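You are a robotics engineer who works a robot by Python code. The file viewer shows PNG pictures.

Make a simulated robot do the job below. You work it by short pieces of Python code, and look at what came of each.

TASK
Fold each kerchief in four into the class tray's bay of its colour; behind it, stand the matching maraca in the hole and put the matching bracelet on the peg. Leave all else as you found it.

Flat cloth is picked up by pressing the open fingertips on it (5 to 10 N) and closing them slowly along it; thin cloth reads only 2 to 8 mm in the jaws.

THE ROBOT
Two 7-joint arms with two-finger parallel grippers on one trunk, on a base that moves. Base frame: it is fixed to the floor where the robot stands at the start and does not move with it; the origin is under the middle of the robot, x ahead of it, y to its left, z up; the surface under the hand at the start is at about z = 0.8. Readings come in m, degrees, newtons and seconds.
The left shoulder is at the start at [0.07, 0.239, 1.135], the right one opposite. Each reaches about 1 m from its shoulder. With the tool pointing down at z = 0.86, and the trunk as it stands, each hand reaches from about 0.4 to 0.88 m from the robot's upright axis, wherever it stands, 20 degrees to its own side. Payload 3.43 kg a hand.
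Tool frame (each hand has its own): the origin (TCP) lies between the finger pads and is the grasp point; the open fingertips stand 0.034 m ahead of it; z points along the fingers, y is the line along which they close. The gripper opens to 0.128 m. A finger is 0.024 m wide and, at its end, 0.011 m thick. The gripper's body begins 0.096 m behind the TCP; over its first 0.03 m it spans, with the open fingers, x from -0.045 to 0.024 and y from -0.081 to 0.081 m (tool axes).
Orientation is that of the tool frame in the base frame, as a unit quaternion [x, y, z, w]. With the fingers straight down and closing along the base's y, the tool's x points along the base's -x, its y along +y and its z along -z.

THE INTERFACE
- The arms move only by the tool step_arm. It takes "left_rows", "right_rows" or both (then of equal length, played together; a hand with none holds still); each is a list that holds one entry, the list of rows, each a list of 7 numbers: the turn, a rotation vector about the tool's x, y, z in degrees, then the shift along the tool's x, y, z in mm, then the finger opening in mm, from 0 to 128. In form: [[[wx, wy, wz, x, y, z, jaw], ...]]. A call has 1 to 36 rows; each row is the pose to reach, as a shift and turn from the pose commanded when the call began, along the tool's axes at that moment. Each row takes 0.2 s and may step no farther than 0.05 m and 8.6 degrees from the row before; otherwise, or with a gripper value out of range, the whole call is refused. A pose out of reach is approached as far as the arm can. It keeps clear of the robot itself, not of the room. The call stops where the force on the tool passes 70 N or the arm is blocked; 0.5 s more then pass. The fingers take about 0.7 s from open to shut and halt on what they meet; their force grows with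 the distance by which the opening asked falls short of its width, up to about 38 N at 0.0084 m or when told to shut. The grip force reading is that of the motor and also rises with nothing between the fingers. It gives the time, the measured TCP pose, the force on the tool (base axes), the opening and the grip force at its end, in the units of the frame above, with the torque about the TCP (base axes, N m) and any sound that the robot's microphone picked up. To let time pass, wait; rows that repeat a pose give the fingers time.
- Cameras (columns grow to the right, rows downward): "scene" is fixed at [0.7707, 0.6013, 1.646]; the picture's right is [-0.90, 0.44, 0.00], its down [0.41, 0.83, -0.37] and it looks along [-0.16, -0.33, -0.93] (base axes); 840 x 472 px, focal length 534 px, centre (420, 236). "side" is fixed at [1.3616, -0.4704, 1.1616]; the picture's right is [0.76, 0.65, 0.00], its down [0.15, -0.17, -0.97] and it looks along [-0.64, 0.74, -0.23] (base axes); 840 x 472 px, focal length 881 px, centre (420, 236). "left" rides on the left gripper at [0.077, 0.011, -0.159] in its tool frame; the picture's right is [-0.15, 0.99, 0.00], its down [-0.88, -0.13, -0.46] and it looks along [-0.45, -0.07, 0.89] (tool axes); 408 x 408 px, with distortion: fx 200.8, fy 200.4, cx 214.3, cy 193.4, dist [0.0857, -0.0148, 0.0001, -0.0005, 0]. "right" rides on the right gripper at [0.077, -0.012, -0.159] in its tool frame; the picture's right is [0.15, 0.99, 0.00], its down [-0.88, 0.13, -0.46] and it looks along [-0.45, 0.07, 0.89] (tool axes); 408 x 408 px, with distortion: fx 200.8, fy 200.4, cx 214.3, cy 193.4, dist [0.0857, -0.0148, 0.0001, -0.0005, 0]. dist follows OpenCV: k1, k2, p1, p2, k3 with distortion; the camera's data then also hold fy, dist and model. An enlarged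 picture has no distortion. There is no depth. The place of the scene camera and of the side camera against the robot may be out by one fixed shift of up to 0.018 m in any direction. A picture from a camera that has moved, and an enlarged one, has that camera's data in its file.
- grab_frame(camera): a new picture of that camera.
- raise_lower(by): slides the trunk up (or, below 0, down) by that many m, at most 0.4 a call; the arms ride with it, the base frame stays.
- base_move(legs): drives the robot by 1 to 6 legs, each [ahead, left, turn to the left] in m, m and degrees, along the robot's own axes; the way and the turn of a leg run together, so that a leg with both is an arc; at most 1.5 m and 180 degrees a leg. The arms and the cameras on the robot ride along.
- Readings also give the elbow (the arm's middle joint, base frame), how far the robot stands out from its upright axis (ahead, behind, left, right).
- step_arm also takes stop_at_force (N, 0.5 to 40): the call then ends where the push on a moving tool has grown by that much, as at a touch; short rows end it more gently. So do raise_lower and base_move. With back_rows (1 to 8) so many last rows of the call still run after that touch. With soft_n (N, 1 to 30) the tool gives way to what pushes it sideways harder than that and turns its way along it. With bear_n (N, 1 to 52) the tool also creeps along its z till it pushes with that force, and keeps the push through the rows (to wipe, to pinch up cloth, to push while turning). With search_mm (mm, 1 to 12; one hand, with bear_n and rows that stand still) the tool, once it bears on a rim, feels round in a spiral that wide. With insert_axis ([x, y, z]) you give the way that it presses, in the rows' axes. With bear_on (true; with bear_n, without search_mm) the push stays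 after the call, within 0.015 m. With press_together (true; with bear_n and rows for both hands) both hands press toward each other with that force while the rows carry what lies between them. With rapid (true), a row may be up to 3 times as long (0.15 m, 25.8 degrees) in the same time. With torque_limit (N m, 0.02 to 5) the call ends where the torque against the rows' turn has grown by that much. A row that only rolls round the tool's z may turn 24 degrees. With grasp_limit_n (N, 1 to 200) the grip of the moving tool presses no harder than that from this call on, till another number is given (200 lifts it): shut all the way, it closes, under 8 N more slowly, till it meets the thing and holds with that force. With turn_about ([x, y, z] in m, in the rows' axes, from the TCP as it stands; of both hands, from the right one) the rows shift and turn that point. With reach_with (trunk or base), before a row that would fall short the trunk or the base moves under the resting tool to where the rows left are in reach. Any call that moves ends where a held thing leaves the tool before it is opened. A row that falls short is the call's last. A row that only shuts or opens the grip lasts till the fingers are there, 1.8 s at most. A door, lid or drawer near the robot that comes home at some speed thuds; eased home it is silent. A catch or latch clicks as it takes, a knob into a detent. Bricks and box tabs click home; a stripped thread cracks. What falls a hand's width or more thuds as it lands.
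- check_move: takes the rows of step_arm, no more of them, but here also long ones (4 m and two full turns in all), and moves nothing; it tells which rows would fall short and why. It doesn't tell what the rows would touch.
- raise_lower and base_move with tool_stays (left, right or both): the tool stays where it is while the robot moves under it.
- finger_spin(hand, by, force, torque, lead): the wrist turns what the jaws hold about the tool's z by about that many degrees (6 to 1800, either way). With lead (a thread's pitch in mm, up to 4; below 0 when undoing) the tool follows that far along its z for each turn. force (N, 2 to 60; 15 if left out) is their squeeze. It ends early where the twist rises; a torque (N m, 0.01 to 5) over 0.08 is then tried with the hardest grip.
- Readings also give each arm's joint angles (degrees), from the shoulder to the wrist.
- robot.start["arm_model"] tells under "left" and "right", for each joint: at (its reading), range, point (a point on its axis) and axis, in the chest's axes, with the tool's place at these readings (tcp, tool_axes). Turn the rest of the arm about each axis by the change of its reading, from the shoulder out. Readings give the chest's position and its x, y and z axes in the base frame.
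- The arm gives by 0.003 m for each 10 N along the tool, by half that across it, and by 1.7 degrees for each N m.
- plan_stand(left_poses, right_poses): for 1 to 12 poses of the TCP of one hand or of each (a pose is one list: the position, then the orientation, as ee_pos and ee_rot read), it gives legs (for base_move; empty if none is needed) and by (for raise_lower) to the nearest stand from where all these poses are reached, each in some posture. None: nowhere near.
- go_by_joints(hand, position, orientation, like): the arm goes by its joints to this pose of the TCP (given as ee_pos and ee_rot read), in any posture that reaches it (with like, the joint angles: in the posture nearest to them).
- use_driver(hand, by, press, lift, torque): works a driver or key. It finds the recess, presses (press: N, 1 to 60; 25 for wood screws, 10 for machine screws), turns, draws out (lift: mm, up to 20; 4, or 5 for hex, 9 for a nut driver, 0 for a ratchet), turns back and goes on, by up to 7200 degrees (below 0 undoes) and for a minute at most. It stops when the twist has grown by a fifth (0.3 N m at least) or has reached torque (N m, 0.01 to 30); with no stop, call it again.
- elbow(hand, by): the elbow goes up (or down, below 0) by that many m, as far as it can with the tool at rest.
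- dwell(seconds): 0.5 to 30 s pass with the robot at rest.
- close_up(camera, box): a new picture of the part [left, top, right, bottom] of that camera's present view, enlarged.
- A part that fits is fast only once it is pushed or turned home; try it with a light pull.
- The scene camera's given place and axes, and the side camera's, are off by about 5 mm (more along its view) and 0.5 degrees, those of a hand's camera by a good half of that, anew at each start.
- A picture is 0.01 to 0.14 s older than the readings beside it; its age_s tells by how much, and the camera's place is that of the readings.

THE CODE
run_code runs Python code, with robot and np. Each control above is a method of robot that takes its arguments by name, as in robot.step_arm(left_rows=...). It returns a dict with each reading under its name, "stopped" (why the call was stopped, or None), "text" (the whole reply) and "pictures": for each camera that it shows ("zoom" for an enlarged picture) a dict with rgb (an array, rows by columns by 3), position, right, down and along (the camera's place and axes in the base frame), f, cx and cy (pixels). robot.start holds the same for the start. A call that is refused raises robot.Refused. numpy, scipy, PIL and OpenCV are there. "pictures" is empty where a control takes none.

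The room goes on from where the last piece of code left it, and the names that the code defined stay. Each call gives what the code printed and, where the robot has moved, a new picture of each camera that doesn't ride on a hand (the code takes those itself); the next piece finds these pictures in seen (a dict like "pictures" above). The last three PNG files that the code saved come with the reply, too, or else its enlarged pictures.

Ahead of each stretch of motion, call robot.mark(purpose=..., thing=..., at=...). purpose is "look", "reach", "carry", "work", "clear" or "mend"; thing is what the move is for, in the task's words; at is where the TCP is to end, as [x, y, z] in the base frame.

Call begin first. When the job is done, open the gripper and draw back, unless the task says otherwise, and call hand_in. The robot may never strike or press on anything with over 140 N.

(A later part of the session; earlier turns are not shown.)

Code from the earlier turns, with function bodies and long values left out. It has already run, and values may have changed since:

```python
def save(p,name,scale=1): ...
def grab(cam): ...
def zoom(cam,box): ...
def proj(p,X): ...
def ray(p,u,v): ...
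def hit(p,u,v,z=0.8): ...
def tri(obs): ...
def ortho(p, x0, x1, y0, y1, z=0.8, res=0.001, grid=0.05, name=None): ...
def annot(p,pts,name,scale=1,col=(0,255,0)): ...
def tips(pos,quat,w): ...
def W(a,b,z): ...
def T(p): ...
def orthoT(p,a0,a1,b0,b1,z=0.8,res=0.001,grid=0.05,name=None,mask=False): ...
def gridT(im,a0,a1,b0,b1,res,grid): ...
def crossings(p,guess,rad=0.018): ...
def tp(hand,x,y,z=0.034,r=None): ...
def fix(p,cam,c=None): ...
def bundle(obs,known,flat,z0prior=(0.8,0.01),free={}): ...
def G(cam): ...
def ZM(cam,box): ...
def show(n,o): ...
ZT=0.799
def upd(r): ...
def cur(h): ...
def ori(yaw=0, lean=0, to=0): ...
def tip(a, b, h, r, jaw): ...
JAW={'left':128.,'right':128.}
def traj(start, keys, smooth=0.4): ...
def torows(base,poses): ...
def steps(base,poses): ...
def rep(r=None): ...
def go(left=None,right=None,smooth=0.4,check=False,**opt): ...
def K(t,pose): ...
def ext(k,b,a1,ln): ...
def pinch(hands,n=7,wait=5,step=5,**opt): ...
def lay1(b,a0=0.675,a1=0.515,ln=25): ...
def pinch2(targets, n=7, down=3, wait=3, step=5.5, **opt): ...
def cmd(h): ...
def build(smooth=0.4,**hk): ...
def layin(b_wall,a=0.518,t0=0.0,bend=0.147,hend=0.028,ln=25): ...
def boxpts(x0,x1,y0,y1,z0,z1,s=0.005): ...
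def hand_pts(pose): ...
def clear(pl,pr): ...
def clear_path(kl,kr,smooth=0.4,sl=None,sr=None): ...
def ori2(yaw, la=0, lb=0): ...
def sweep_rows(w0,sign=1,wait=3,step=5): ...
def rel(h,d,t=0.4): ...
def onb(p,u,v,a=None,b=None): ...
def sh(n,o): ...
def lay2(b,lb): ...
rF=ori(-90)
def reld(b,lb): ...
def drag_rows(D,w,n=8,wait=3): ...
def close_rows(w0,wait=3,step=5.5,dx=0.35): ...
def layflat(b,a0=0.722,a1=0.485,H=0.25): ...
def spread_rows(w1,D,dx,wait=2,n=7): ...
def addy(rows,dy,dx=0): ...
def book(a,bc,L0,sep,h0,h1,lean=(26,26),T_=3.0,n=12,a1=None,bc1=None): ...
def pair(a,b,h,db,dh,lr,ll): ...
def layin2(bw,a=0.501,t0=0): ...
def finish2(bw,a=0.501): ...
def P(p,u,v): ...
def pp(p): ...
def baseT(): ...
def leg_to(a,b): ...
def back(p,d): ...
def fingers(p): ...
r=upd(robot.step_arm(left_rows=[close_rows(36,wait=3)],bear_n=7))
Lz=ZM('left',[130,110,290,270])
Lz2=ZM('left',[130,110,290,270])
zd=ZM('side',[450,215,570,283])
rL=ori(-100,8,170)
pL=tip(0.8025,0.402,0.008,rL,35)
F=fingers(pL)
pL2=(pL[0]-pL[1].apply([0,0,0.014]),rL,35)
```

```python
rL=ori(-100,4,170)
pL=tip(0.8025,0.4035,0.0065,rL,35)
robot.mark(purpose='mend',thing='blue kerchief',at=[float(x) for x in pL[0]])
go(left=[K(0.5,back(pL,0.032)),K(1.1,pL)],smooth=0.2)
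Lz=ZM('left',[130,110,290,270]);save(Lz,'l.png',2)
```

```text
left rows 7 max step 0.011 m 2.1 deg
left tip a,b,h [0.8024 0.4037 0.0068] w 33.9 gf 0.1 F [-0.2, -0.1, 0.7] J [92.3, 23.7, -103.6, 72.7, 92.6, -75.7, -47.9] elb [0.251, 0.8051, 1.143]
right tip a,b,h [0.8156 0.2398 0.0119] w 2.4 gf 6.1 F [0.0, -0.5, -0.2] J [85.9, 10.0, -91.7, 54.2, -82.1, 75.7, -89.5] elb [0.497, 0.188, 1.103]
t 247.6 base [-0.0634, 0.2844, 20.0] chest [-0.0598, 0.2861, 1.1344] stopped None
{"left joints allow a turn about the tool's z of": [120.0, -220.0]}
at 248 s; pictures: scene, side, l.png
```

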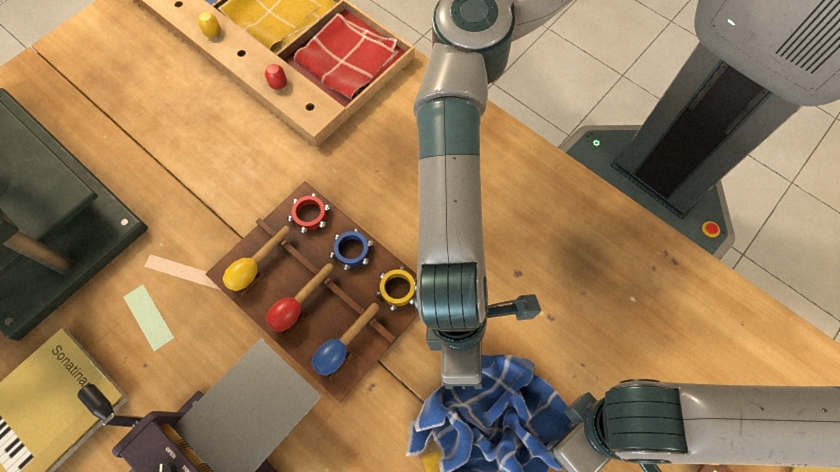

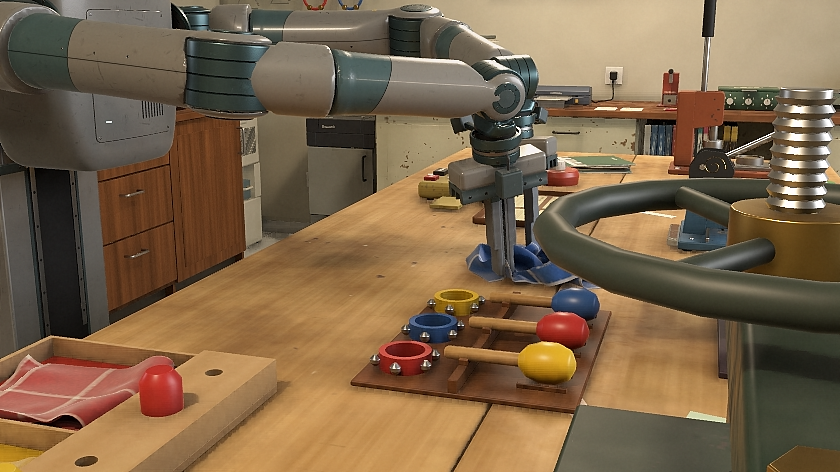

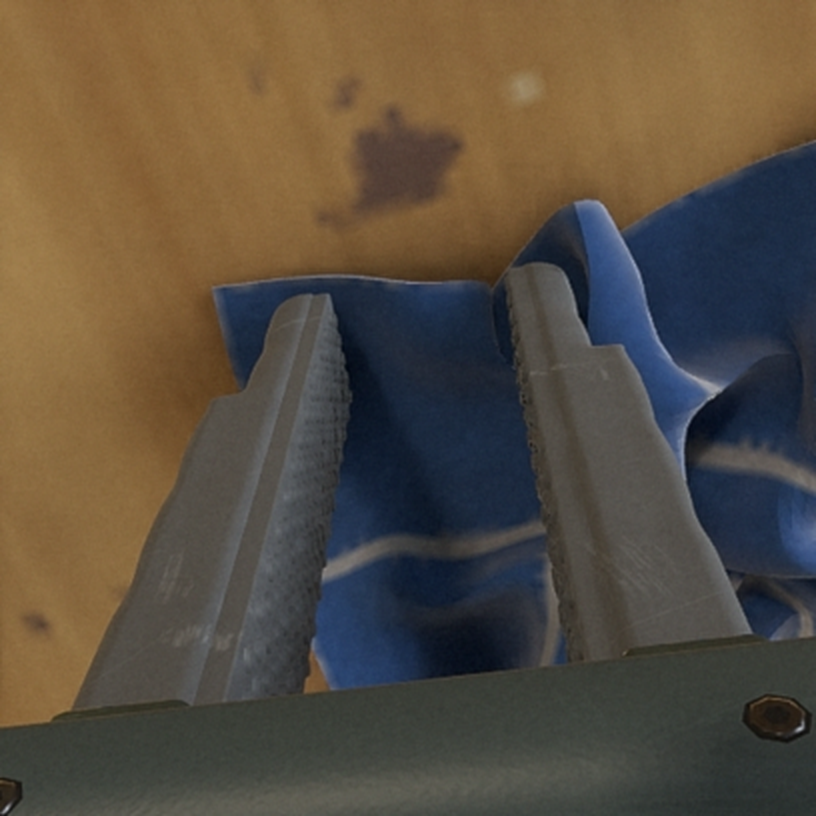

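```python
w0=35;rows=[[0,0,0,0,0,0,w0]]*3+[[0,0,0,0,-(w0-j)/2,0,float(j)] for j in (31,27,23,19,15,12)]
r=upd(robot.step_arm(left_rows=[rows],bear_n=6));JAW['left']=12.;rep(r)
Lz=ZM('left',[150,130,260,240]);save(Lz,'l.png',2)
```

```text
left tip a,b,h [0.7927 0.4046 0.0026] w 11.2 gf 0.1 F [2.0, 0.1, 5.9] J [91.9, 24.7, -103.4, 75.1, 91.9, -75.3, -46.7] elb [0.246, 0.811, 1.141]
right tip a,b,h [0.8155 0.2396 0.0121] w 2.4 gf 6.0 F [0.0, -0.8, -0.3] J [85.9, 9.9, -91.6, 54.0, -82.0, 75.7, -89.5] elb [0.497, 0.188, 1.103]
t 249.8 base [-0.0634, 0.2844, 20.0] chest [-0.0602, 0.2857, 1.1345] stopped None
{"left joints allow a turn about the tool's z of": [120.0, -220.0]}
at 250 s; pictures: scene, side, l.png
```

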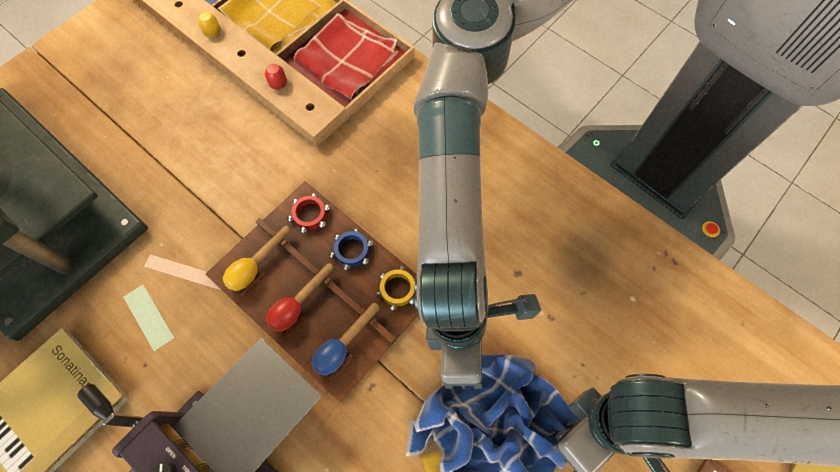

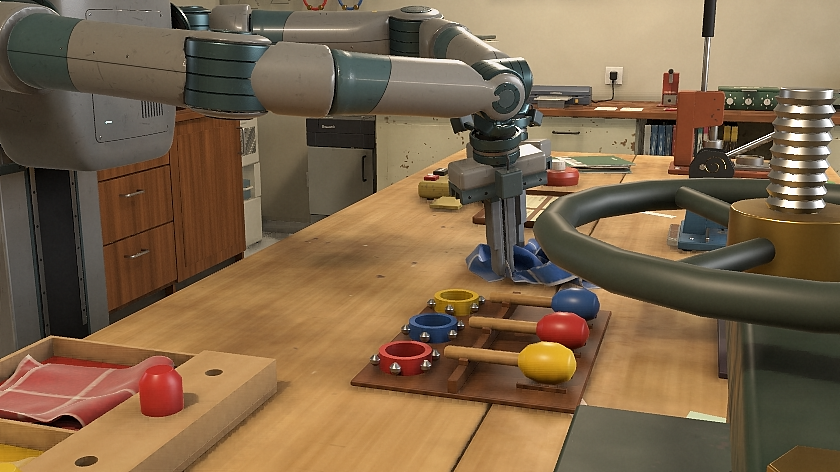

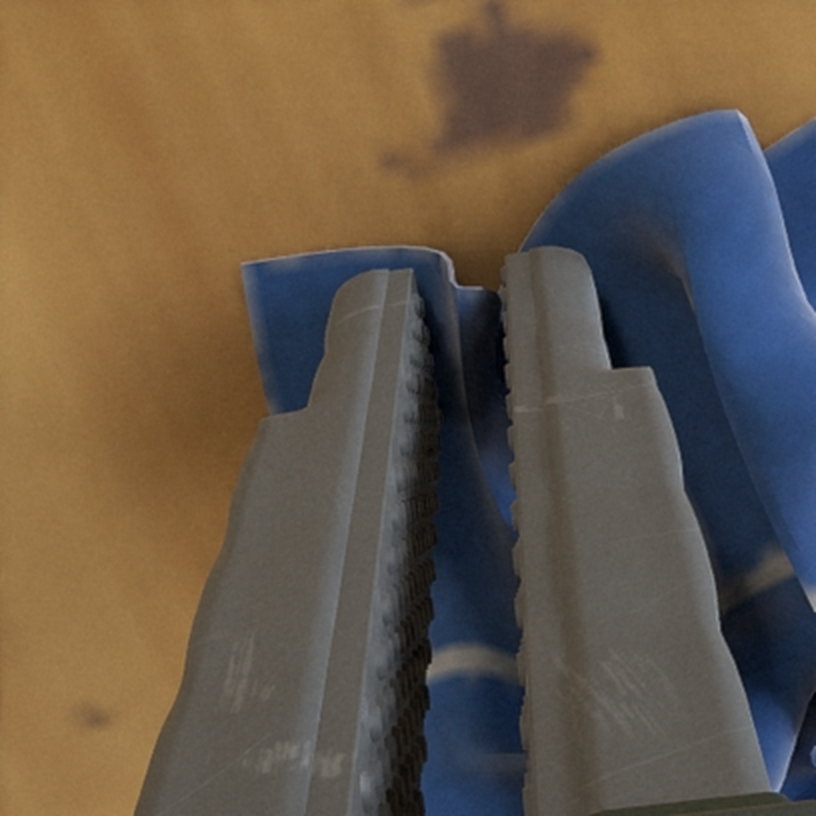

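```python
rows=[[0,0,0,0,-2,0,7.],[0,0,0,0,-4,-0.3,0.],[0,0,0,0,-4.3,-0.6,0.],[0,0,0,0,-4.3,-0.6,0.]]
r=upd(robot.step_arm(left_rows=[rows]));JAW['left']=0.;rep(r)
Lz=ZM('left',[150,130,260,240]);save(Lz,'l.png',2)
```

```text
left tip a,b,h [0.7882 0.4056 0.0024] w 2.2 gf 7.8 F [1.9, 0.6, 4.5] J [92.0, 25.4, -103.4, 76.6, 91.6, -75.1, -45.9] elb [0.243, 0.815, 1.141]
right tip a,b,h [0.8155 0.2397 0.0119] w 2.4 gf 6.3 F [0.0, -0.7, -0.2] J [85.9, 9.9, -91.6, 54.0, -82.0, 75.7, -89.5] elb [0.497, 0.188, 1.103]
t 250.7 base [-0.0634, 0.2844, 20.0] chest [-0.0601, 0.2858, 1.1344] stopped None
{"left joints allow a turn about the tool's z of": [120.0, -220.0]}
at 251 s; pictures: scene, side, l.png
```

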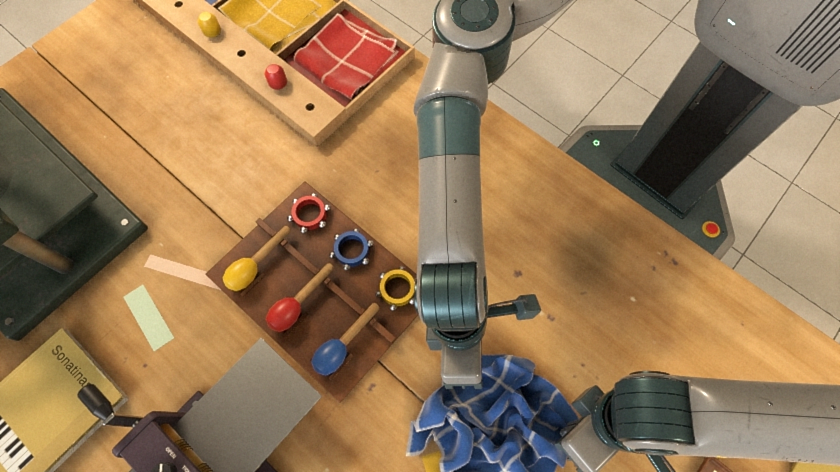

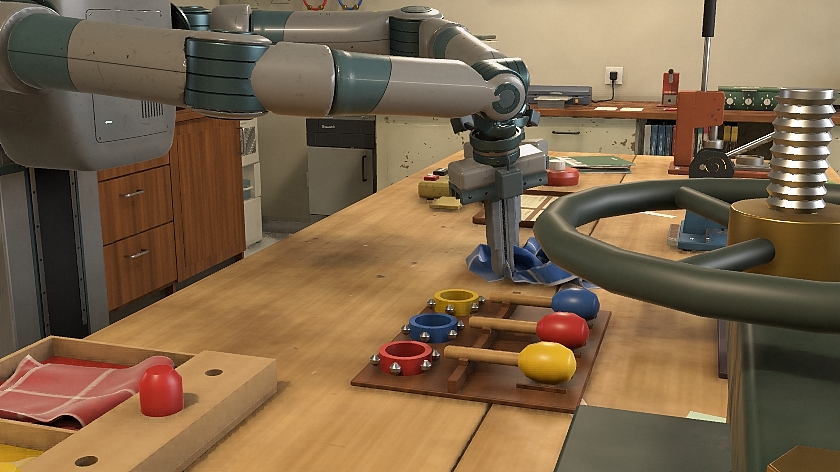

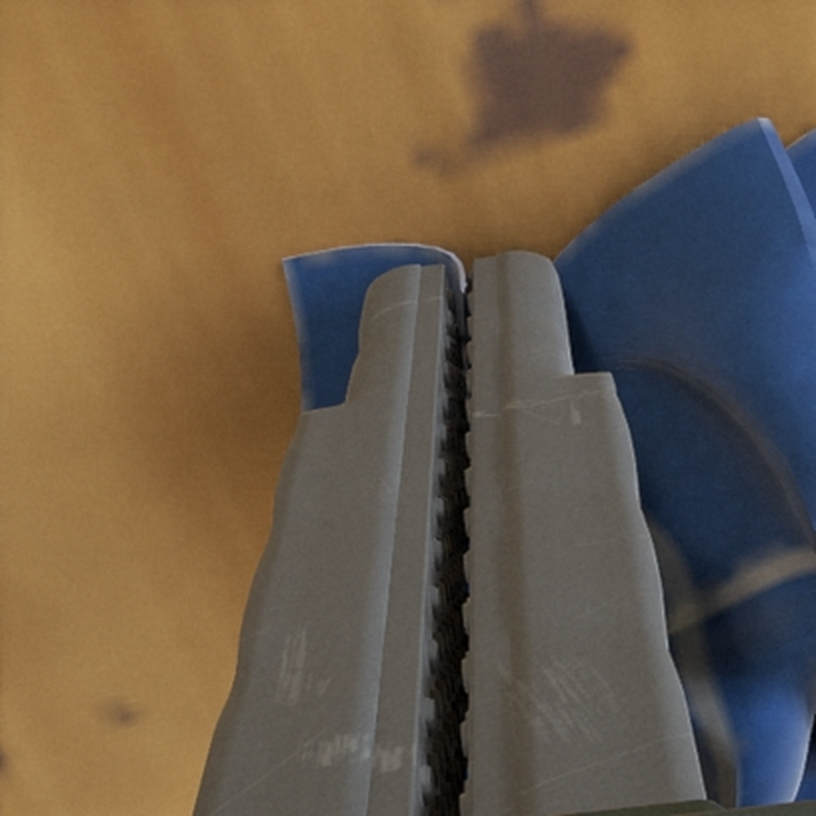

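```python
kl=[K(0.5,tip(0.788,0.407,0.045,ori(-98,3,170),0)),K(2.0,tip(0.785,0.422,0.215,rF,0)),K(2.5,tip(0.785,0.424,0.255,rF,0))]
kr=[K(0.5,tip(0.812,0.232,0.05,ori(-56,12,-95),0)),K(2.0,tip(0.785,0.176,0.21,rF,0)),K(2.5,tip(0.785,0.170,0.248,rF,0))]
clear_path(kl,kr)
kw=build(0.4,left=kl,right=kr);c=robot.check_move(**kw)['text'];print(c)
if 'every row' in c:
    robot.mark(purpose='work',thing='blue kerchief',at=[float(x) for x in kl[-1][1]])
    go(left=kl,right=kr)
    zd=ZM('side',[380,60,760,300]);save(zd,'zd.png',1.3)
    save(G('left'),'l.png',1.6);save(G('right'),'r.png',1.6)
```

```text
min clearance fingers 0.138 (row 1) bodies 0.067 (row 1)
left rows 15 max step 0.023 m 1.1 deg
right rows 15 max step 0.023 m 4.8 deg
every row is in reach
left rows 15 max step 0.023 m 1.1 deg
right rows 15 max step 0.023 m 4.8 deg
left tip a,b,h [0.7833 0.424  0.2545] w 2.2 gf 7.4 F [0.5, 0.0, -0.4] J [109.8, 23.4, -96.5, 66.3, 105.6, -98.5, -43.8] elb [0.232, 0.795, 1.268]
right tip a,b,h [0.7838 0.171  0.2481] w 2.4 gf 6.2 F [-0.2, 0.2, -0.7] J [107.0, 11.4, -92.6, 56.7, -76.7, 99.3, -47.1] elb [0.484, 0.171, 1.257]
t 254.1 base [-0.0634, 0.2844, 20.0] chest [-0.0599, 0.286, 1.1335] stopped None
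{"left joints allow a turn about the tool's z of": [120.0, -230.0], "right joints allow a turn about the tool's z of": [230.0, -120.0]}
at 255 s; pictures: scene, side, zd.png, l.png, r.png
```

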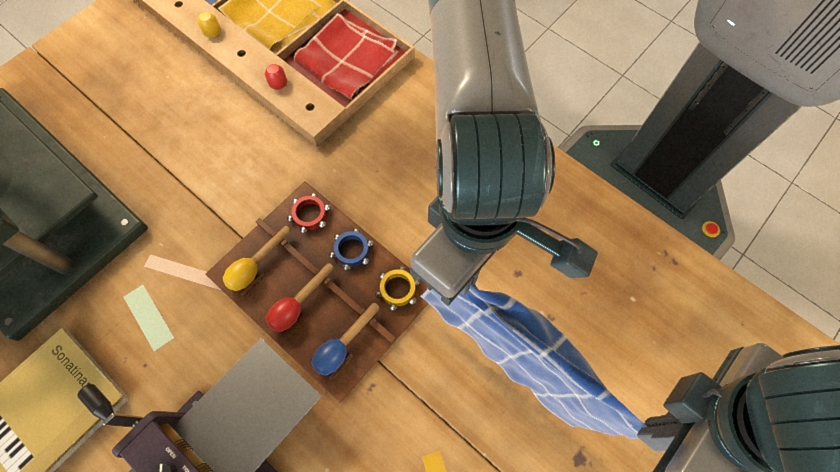

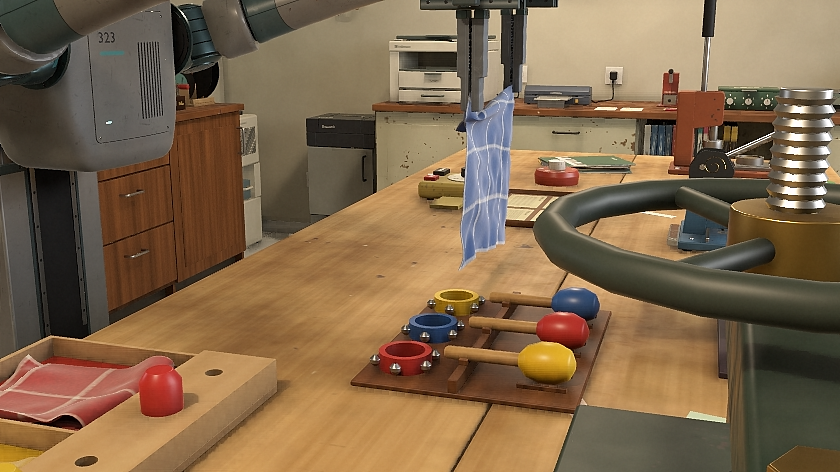

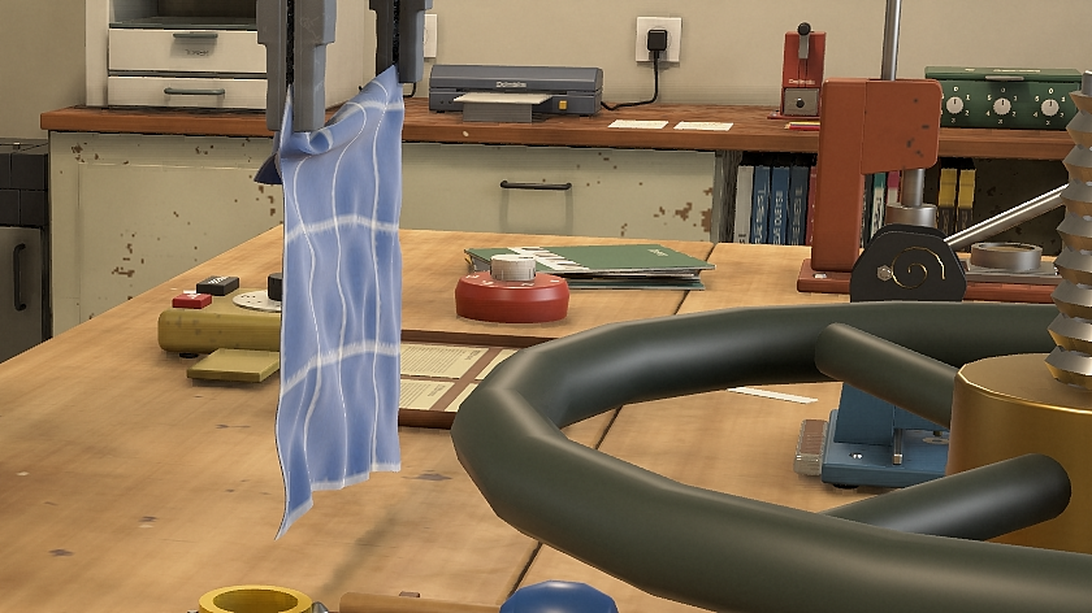

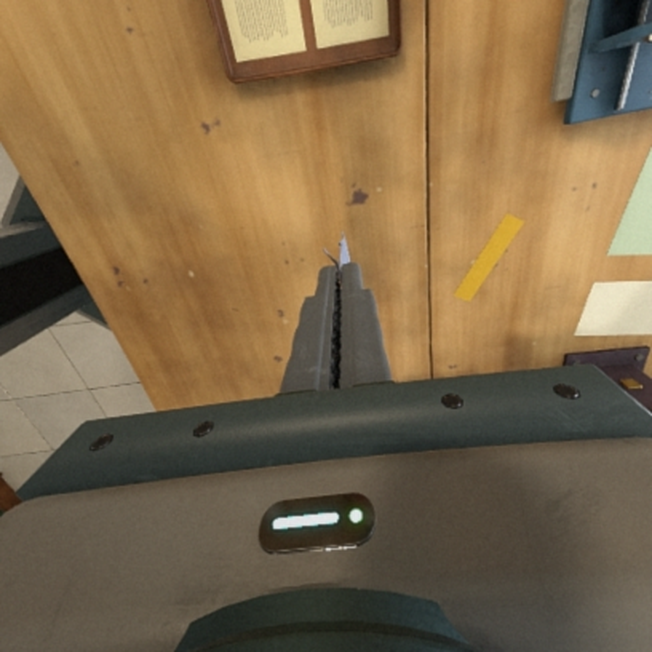

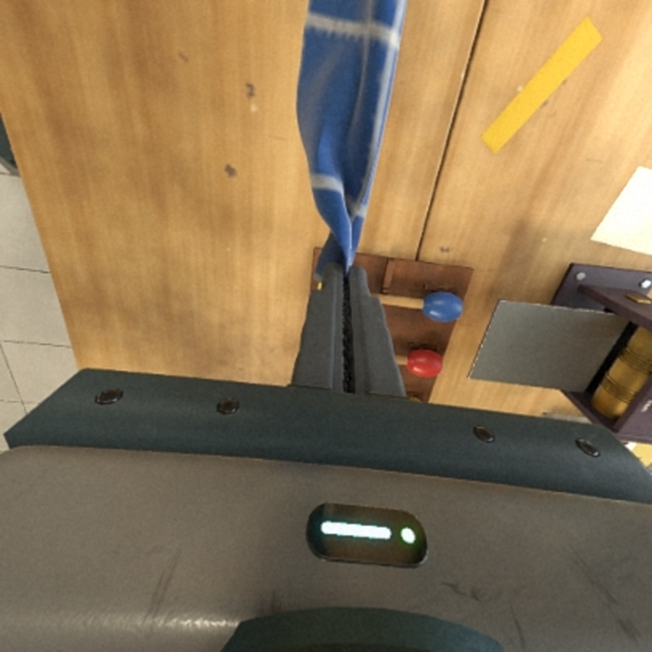

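```python
s=G('scene')
print(onb(zd,277/1.3,541/1.3,b=0.148),onb(zd,400/1.3,470/1.3,b=0.437))
print(onb(zd,286/1.3,237/1.3,b=0.148),onb(zd,400/1.3,228/1.3,b=0.437))
sh('BR',[(zd,277/1.3,541/1.3),(s,421,296)])
print(T(hit(s,433,451,ZT)),T(hit(s,441,451,ZT)),T(hit(s,422,457,ZT)))
```

```text
[0.7827 0.148  0.0327] [0.7882 0.437  0.0036]
[0.7853 0.148  0.195 ] [0.784  0.437  0.1618]
BR [0.7891 0.1093 0.0447] [0.0038, 0.0038]
[0.9416411  0.26791965 0.799     ] [0.93391078 0.27678738 0.799     ] [0.9584242  0.26107445 0.799     ]
at 255 s; pictures: none, as the robot has not moved
```

```python
bl,br=0.436,0.182
kl=[K(0.5,tip(0.772,bl,0.253,rF,0)),K(0.9,tip(0.742,bl,0.232,rF,0)),K(3.0,tip(0.527,bl,0.032,rF,0)),K(3.5,tip(0.535,bl,0.006,rF,0))]
kr=[K(0.5,tip(0.772,br,0.217,rF,0)),K(0.9,tip(0.744,br,0.198,rF,0)),K(3.0,tip(0.564,br,0.032,rF,0)),K(3.5,tip(0.573,br,0.006,rF,0))]
kw=build(0.4,left=kl,right=kr);c=robot.check_move(**kw)['text'];print(c)
if 'every row' in c:
    robot.mark(purpose='work',thing='blue kerchief',at=[float(x) for x in kl[-1][1]])
    go(left=kl,right=kr)
    s=G('scene');orthoT(s,0.42,0.84,0.08,0.52,z=ZT+0.002,res=0.0006,grid=0.02,name='o1.png')
    save(G('left'),'l.png',1.6);save(G('right'),'r.png',1.6)
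```

```text
left rows 20 max step 0.028 m 0.1 deg
right rows 20 max step 0.023 m 0.1 deg
every row is in reach
left rows 20 max step 0.028 m 0.1 deg
right rows 20 max step 0.023 m 0.1 deg
left tip a,b,h [0.5349 0.4344 0.0064] w 2.2 gf 7.3 F [-0.1, -0.7, 0.7] J [94.6, 41.3, -106.5, 126.5, 84.5, -76.9, -1.3] elb [0.153, 0.892, 1.156]
right tip a,b,h [0.5725 0.1809 0.0068] w 2.4 gf 6.4 F [-1.0, 0.1, 2.7] J [92.0, 26.7, -102.1, 112.5, -92.7, 79.2, -7.2] elb [0.511, 0.063, 1.144]
t 259.9 base [-0.0635, 0.2844, 20.0] chest [-0.0612, 0.2855, 1.1367] stopped None
{"left joints allow a turn about the tool's z of": [170.0, -170.0], "right joints allow a turn about the tool's z of": [180.0, -160.0]}
at 260 s; pictures: scene, side, o1.png, l.png, r.png
```

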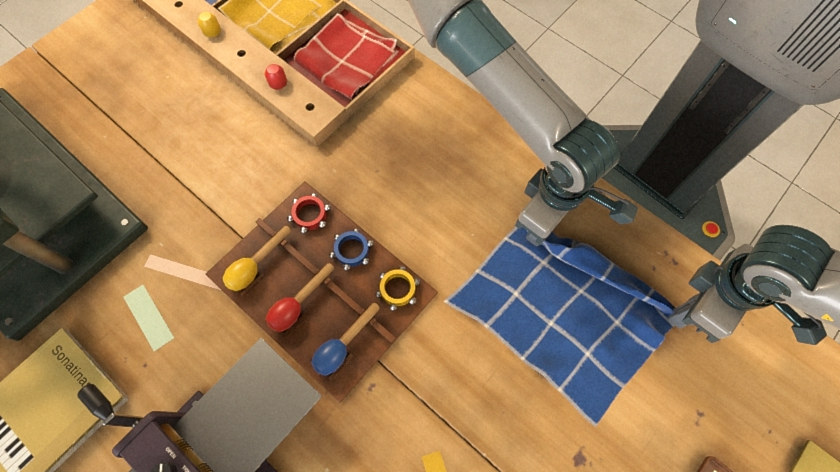

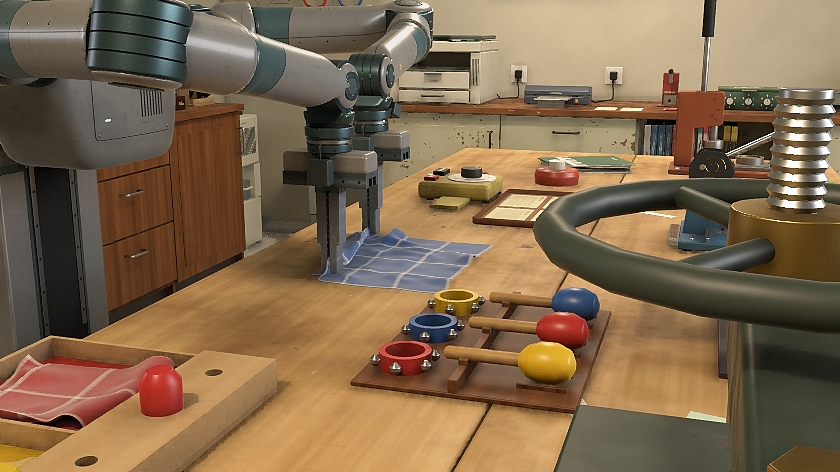

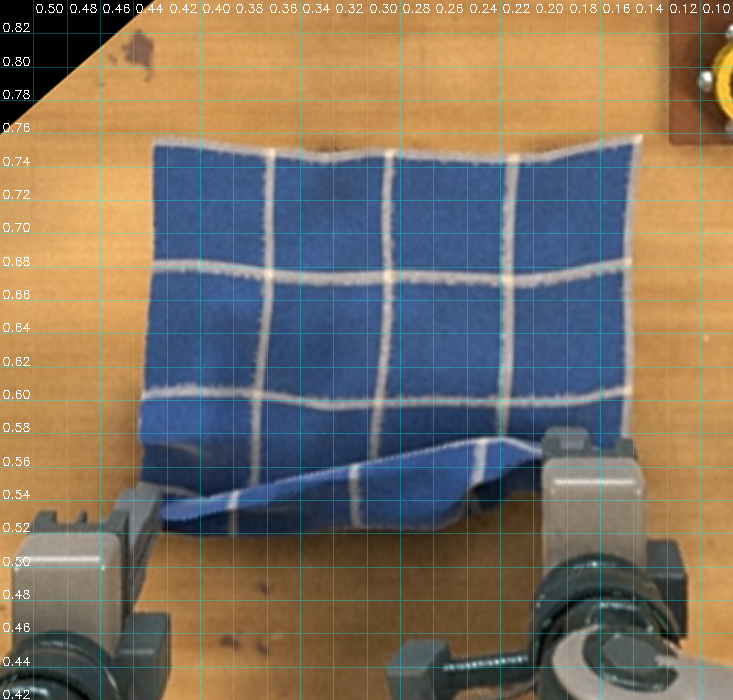

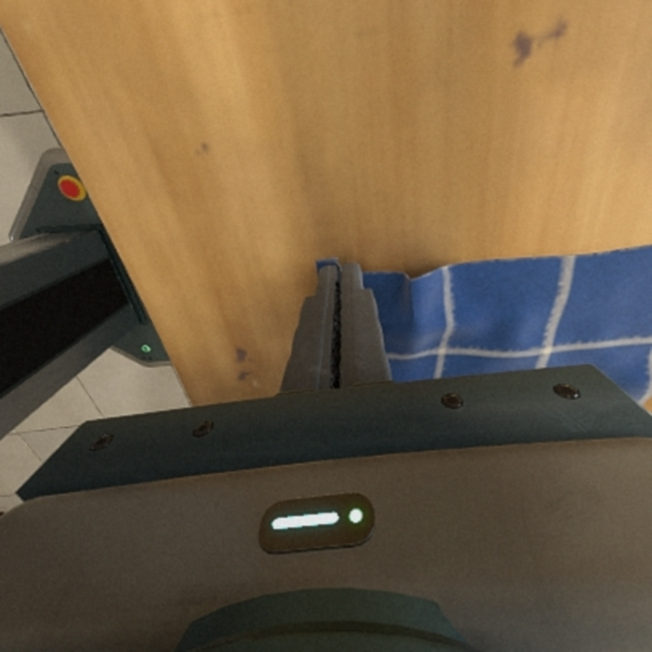

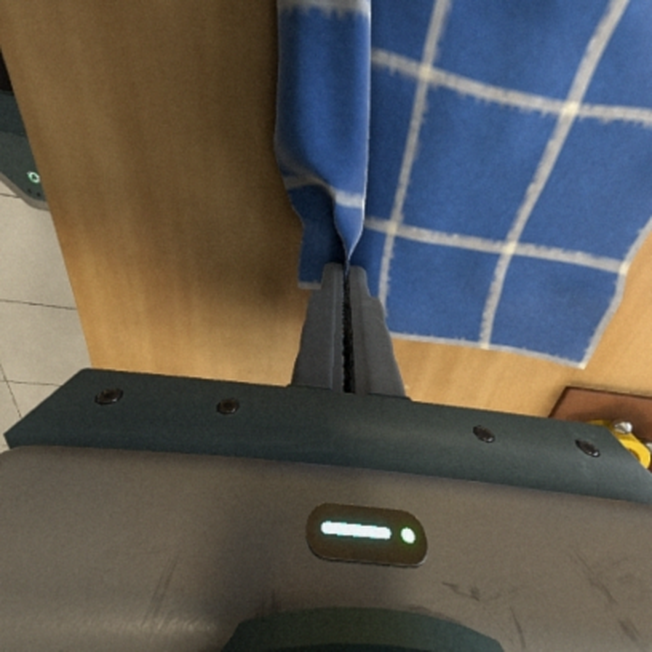

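```python
robot.mark(purpose='work',thing='blue kerchief',at=[float(x) for x in tip(0.50,0.436,0.002,rF,44)[0]])
r=upd(robot.step_arm(left_rows=[spread_rows(44,10,1.5,n=9)],right_rows=[spread_rows(72,4,-1.5,n=9)],bear_n=5))
JAW['left']=44.;JAW['right']=72.;rep(r)
s=G('scene');orthoT(s,0.42,0.84,0.08,0.52,z=ZT+0.002,res=0.0006,grid=0.02,name='o1.png')
save(G('left'),'l.png',1.6);save(G('right'),'r.png',1.6)
```

```text
left tip a,b,h [0.5036 0.436  0.0022] w 43.8 gf 0.0 F [2.0, 0.5, 4.8] J [93.7, 41.9, -106.7, 131.7, 82.4, -77.4, 3.5] elb [0.149, 0.895, 1.15]
right tip a,b,h [0.5339 0.1797 0.0022] w 71.8 gf 0.0 F [1.0, 0.1, 4.6] J [91.3, 27.9, -102.4, 119.6, -95.1, 79.2, -1.0] elb [0.511, 0.054, 1.139]
t 262.6 base [-0.0634, 0.2844, 20.0] chest [-0.0615, 0.2853, 1.1367] stopped None
{"left joints allow a turn about the tool's z of": [170.0, -170.0], "right joints allow a turn about the tool's z of": [170.0, -170.0]}
at 263 s; pictures: scene, side, o1.png, l.png, r.png
```

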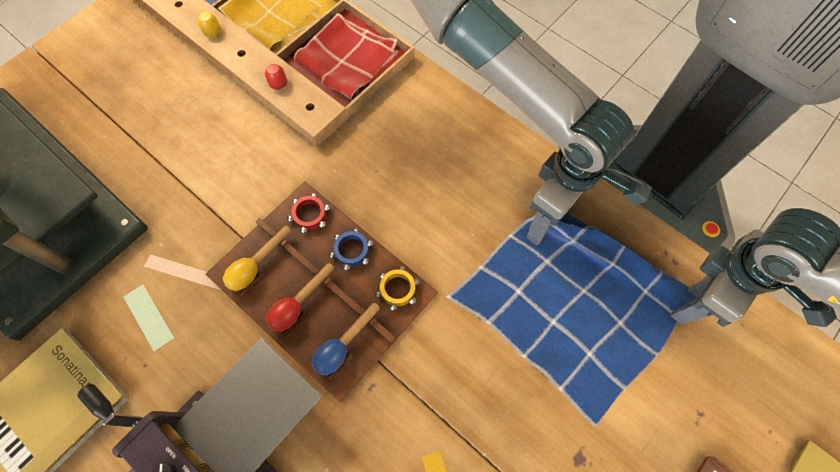

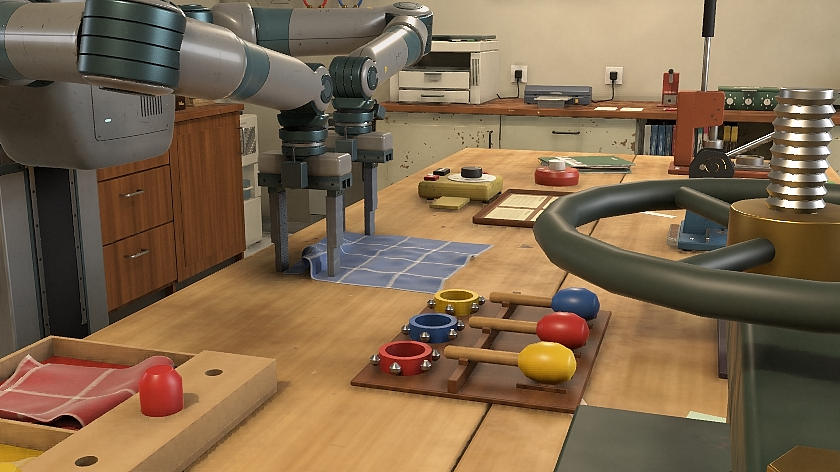

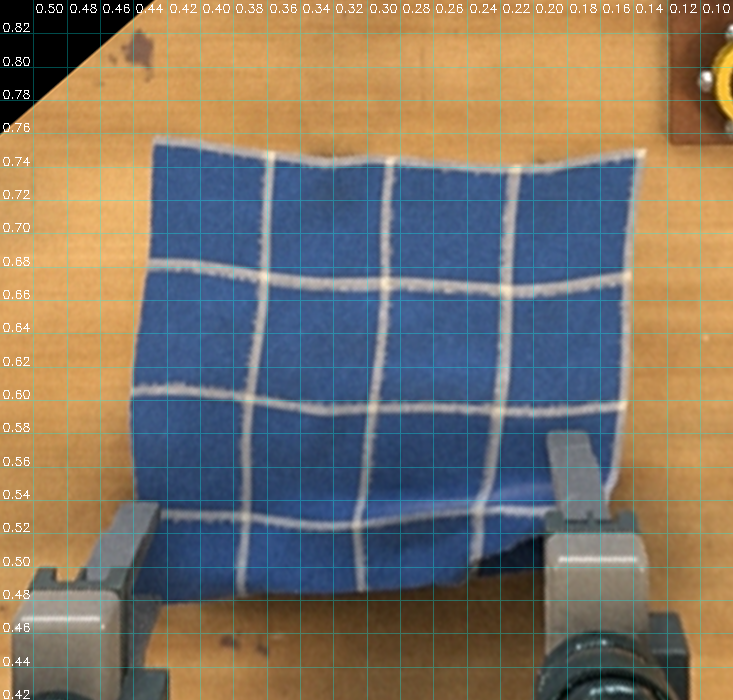

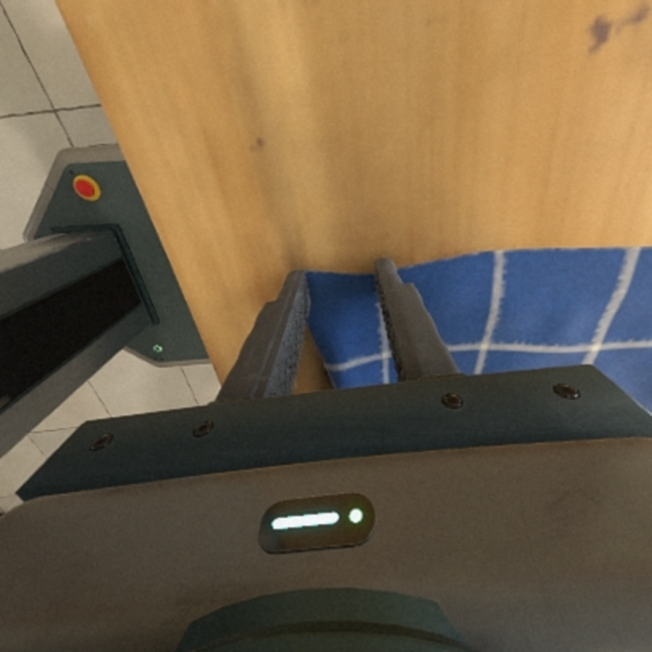

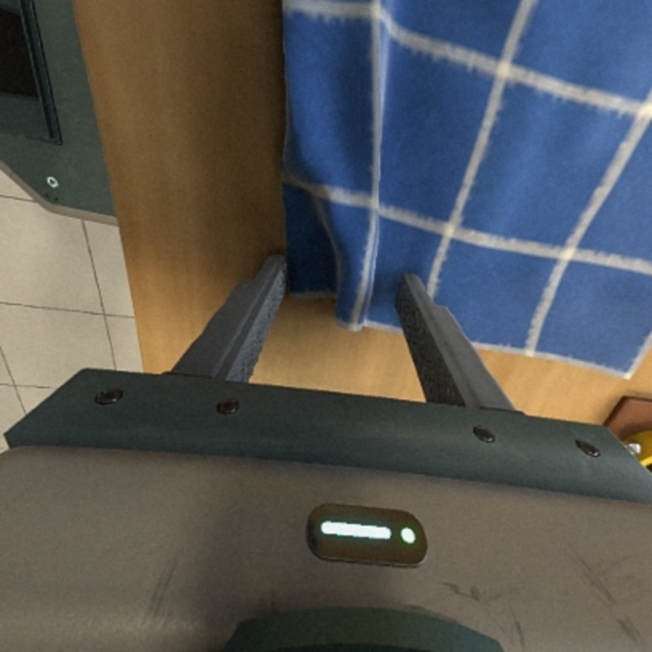

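```python
zs=ZM('scene',[440,200,720,440])
im=orthoT(zs,0.46,0.78,0.12,0.48,z=ZT+0.002,res=0.0004,grid=0.02,name='o1.png')
def prof(p,b,a0=0.46,a1=0.78,res=0.0004,wb=0.004):
    im,m=orthoT(p,a0,a1,b-wb,b+wb,z=ZT+0.002,res=res,mask=True)
    v=im.astype(float).mean(1);aa=a1-res*np.arange(len(v))
    return aa,v
import matplotlib
matplotlib.use('Agg')
import matplotlib.pyplot as plt
fig,ax=plt.subplots(3,1,figsize=(12,8))
for x,b in zip(ax,(0.41,0.34,0.215)):
    aa,v=prof(zs,b);x.plot(aa,v[:,0],'r',aa,v[:,2],'b');x.set_xticks(np.arange(0.46,0.78,0.01),minor=True);x.grid(which='both');x.set_title(b)
plt.tight_layout();plt.savefig('p.png',dpi=90)
```

```text
Traceback (most recent call last):
  File "code103", line 7, in <module>
    import matplotlib
ModuleNotFoundError: No module named 'matplotlib'
at 263 s; pictures: o1.png
```

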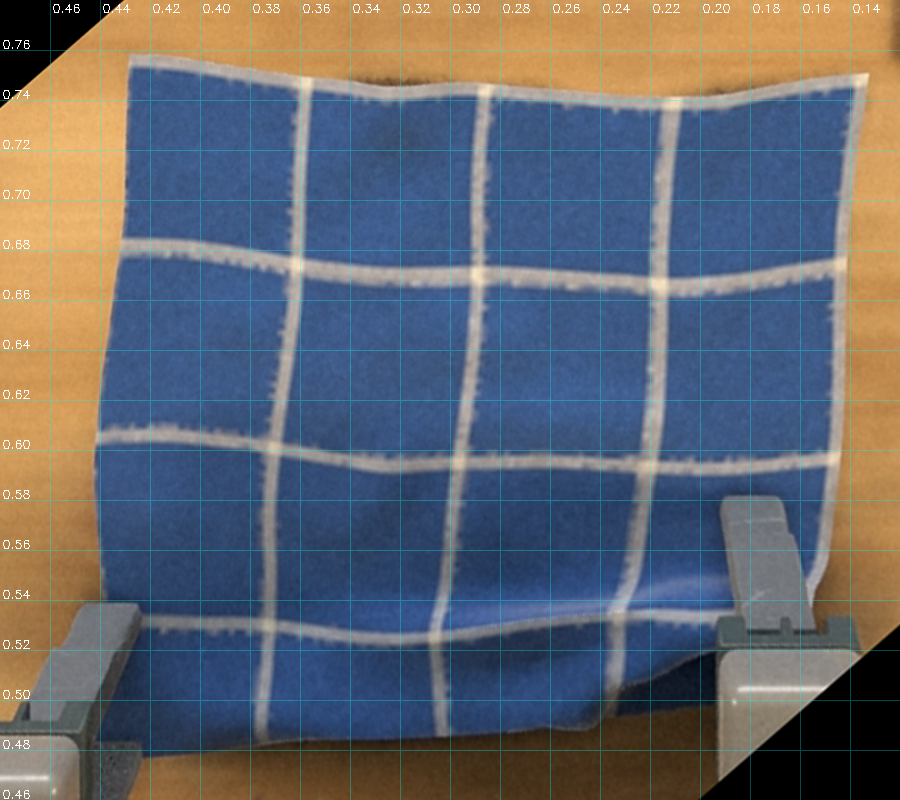

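```python
rP=ori(-94)
pL=tip(0.607,0.4035,0.006,rP,44);pR=tip(0.596,0.2225,0.006,rP,44)
print(clear(pL,pR))
kl=[K(0.35,tip(0.506,0.436,0.03,rF,44)),K(1.2,tip(0.603,0.405,0.04,rP,44)),K(1.5,back(pL,0.016))]
kr=[K(0.35,tip(0.535,0.18,0.04,rF,70)),K(1.2,tip(0.594,0.221,0.045,rP,44)),K(1.5,back(pR,0.016))]
clear_path(kl,kr)
robot.mark(purpose='reach',thing='blue kerchief',at=[float(x) for x in pL[0]])
go(left=kl,right=kr,smooth=0.3)
Lz=ZM('left',[110,90,310,290]);Rz=ZM('right',[110,90,310,290])
def mid(p): return np.vstack([fingers((p[0]+p[1].apply([0,0,0.004]),p[1],p[2])),[p[0]+p[1].apply([x,0,0.038]) for x in(-0.012,0,0.012)]])
annot(Lz,mid(pL),'l.png',2);annot(Rz,mid(pR),'r.png',2)
zs=ZM('scene',[440,200,720,440]);orthoT(zs,0.46,0.78,0.12,0.48,z=ZT+0.002,res=0.0005,grid=0.02,name='o1.png')
```

```text
(np.float64(0.157), np.float64(0.029))
min clearance fingers 0.157 (row 9) bodies 0.029 (row 8)
left rows 9 max step 0.024 m 0.9 deg
right rows 9 max step 0.020 m 0.9 deg
left tip a,b,h [0.6062 0.4031 0.0218] w 44.2 gf 0.1 F [-0.5, 0.2, 0.5] J [95.3, 35.1, -104.0, 112.7, 89.5, -78.3, -13.6] elb [0.19, 0.865, 1.162]
right tip a,b,h [0.5954 0.222  0.0219] w 45.0 gf 0.1 F [0.1, -0.9, 0.0] J [92.2, 21.1, -99.5, 106.3, -90.8, 81.1, -4.2] elb [0.511, 0.105, 1.146]
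t 265.2 base [-0.0634, 0.2844, 20.0] chest [-0.0607, 0.2858, 1.1354] stopped None
{"left joints allow a turn about the tool's z of": [150.0, -180.0], "right joints allow a turn about the tool's z of": [170.0, -160.0]}
at 265 s; pictures: scene, side, l.png, r.png, o1.png
```

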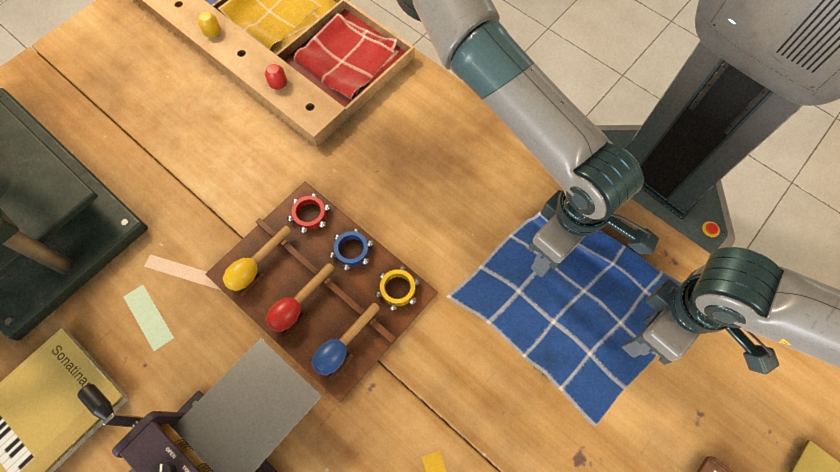

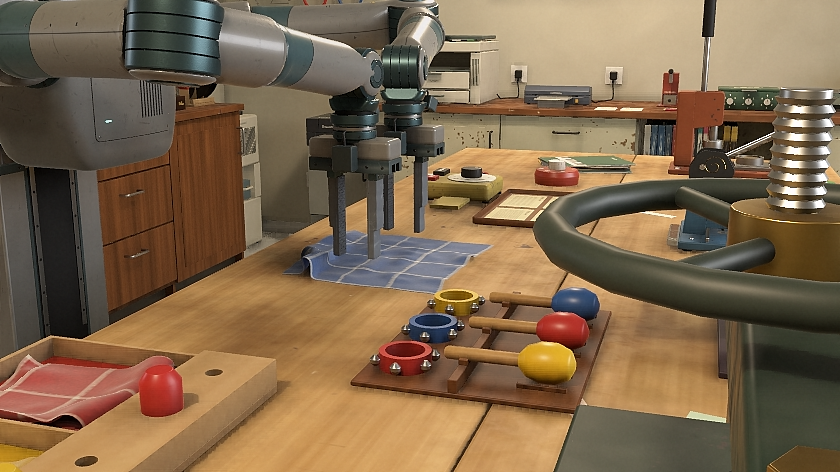

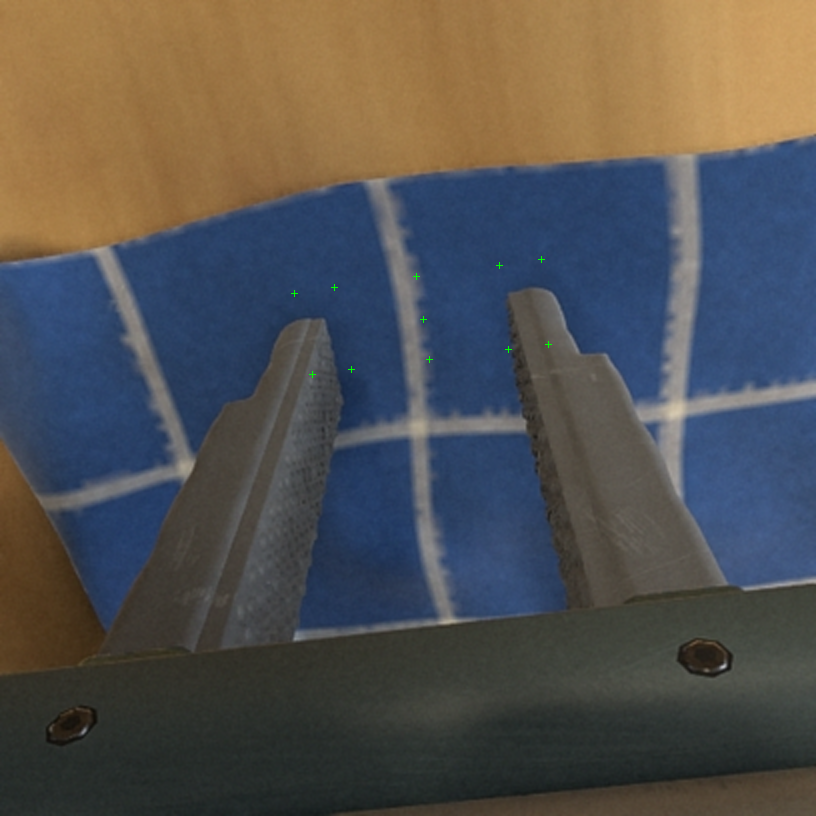

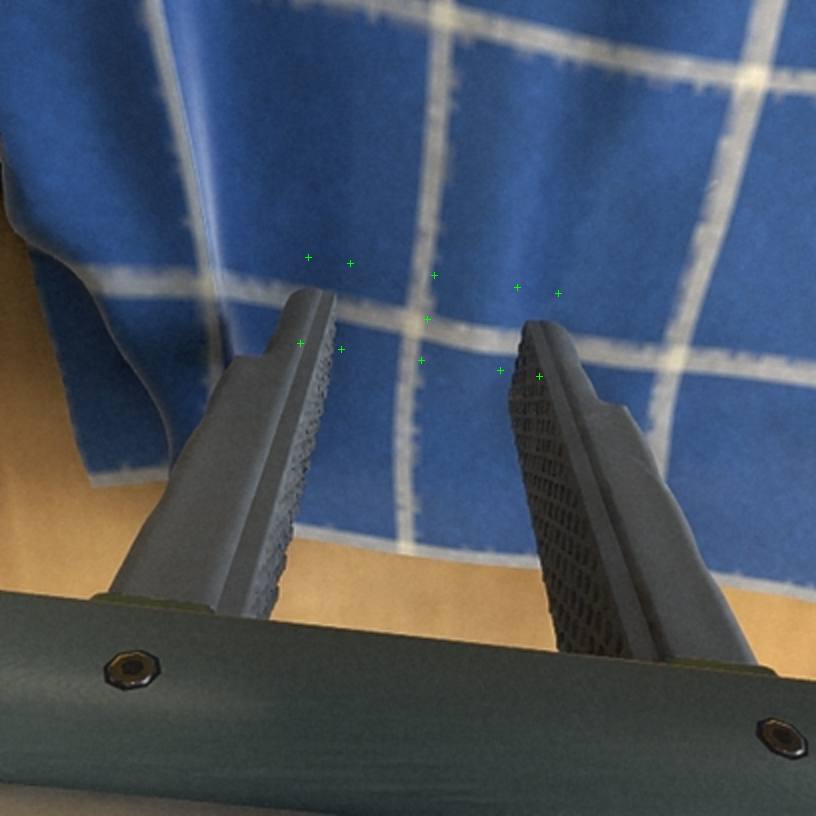

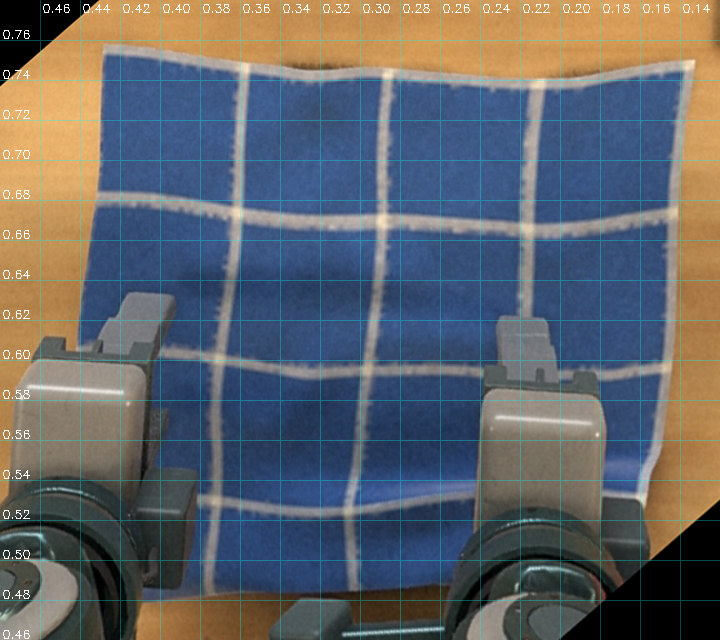

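```python
pL=tip(0.6052,0.383,0.006,ori(-95),44);pR=tip(0.5955,0.2025,0.006,ori(-92),44)
print(clear(pL,pR))
robot.mark(purpose='reach',thing='blue kerchief',at=[float(x) for x in pL[0]])
go(left=[K(0.4,back(pL,0.006)),K(0.6,pL)],right=[K(0.4,back(pR,0.006)),K(0.6,pR)],smooth=0.2)
r=upd(robot.step_arm(left_rows=[close_rows(44)],right_rows=[close_rows(44)],bear_n=7));JAW['left']=0.;JAW['right']=0.;rep(r)
Lz=ZM('left',[110,90,310,290]);Rz=ZM('right',[110,90,310,290]);save(Lz,'l.png',1.6);save(Rz,'r.png',1.6)
zs=ZM('scene',[440,200,720,440]);orthoT(zs,0.46,0.78,0.12,0.48,z=ZT+0.002,res=0.0005,grid=0.02,name='o1.png')
```

```text
(np.float64(0.155), np.float64(0.028))
left rows 4 max step 0.011 m 0.6 deg
right rows 4 max step 0.011 m 0.9 deg
left tip a,b,h [0.6054 0.3835 0.0059] w 44.2 gf 0.0 F [-0.5, 0.2, 0.5] J [93.6, 32.4, -104.1, 111.4, 88.1, -77.6, -12.9] elb [0.206, 0.852, 1.151]
right tip a,b,h [0.5953 0.2022 0.0058] w 45.0 gf 0.0 F [0.0, -0.3, 0.5] J [91.0, 23.5, -100.5, 107.2, -92.4, 80.2, -6.9] elb [0.512, 0.087, 1.137]
t 266.4 base [-0.0634, 0.2844, 20.0] chest [-0.0606, 0.2857, 1.1354] stopped None
{"left joints allow a turn about the tool's z of": [150.0, -180.0], "right joints allow a turn about the tool's z of": [180.0, -160.0]}
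left tip a,b,h [0.6047 0.383  0.0015] w 1.8 gf 32.0 F [-0.1, 1.3, 7.3] J [93.0, 32.4, -104.1, 111.3, 87.6, -77.2, -13.0] elb [0.206, 0.852, 1.147]
right tip a,b,h [0.5956 0.2028 0.0019] w 1.8 gf 34.0 F [-0.4, -0.8, 7.1] J [90.5, 23.4, -100.5, 106.9, -92.8, 79.9, -7.1] elb [0.512, 0.088, 1.133]
t 269.5 base [-0.0634, 0.2844, 20.0] chest [-0.0618, 0.2851, 1.1355] stopped None
{"left joints allow a turn about the tool's z of": [150.0, -180.0], "right joints allow a turn about the tool's z of": [180.0, -160.0]}
at 270 s; pictures: scene, side, l.png, r.png, o1.png
```

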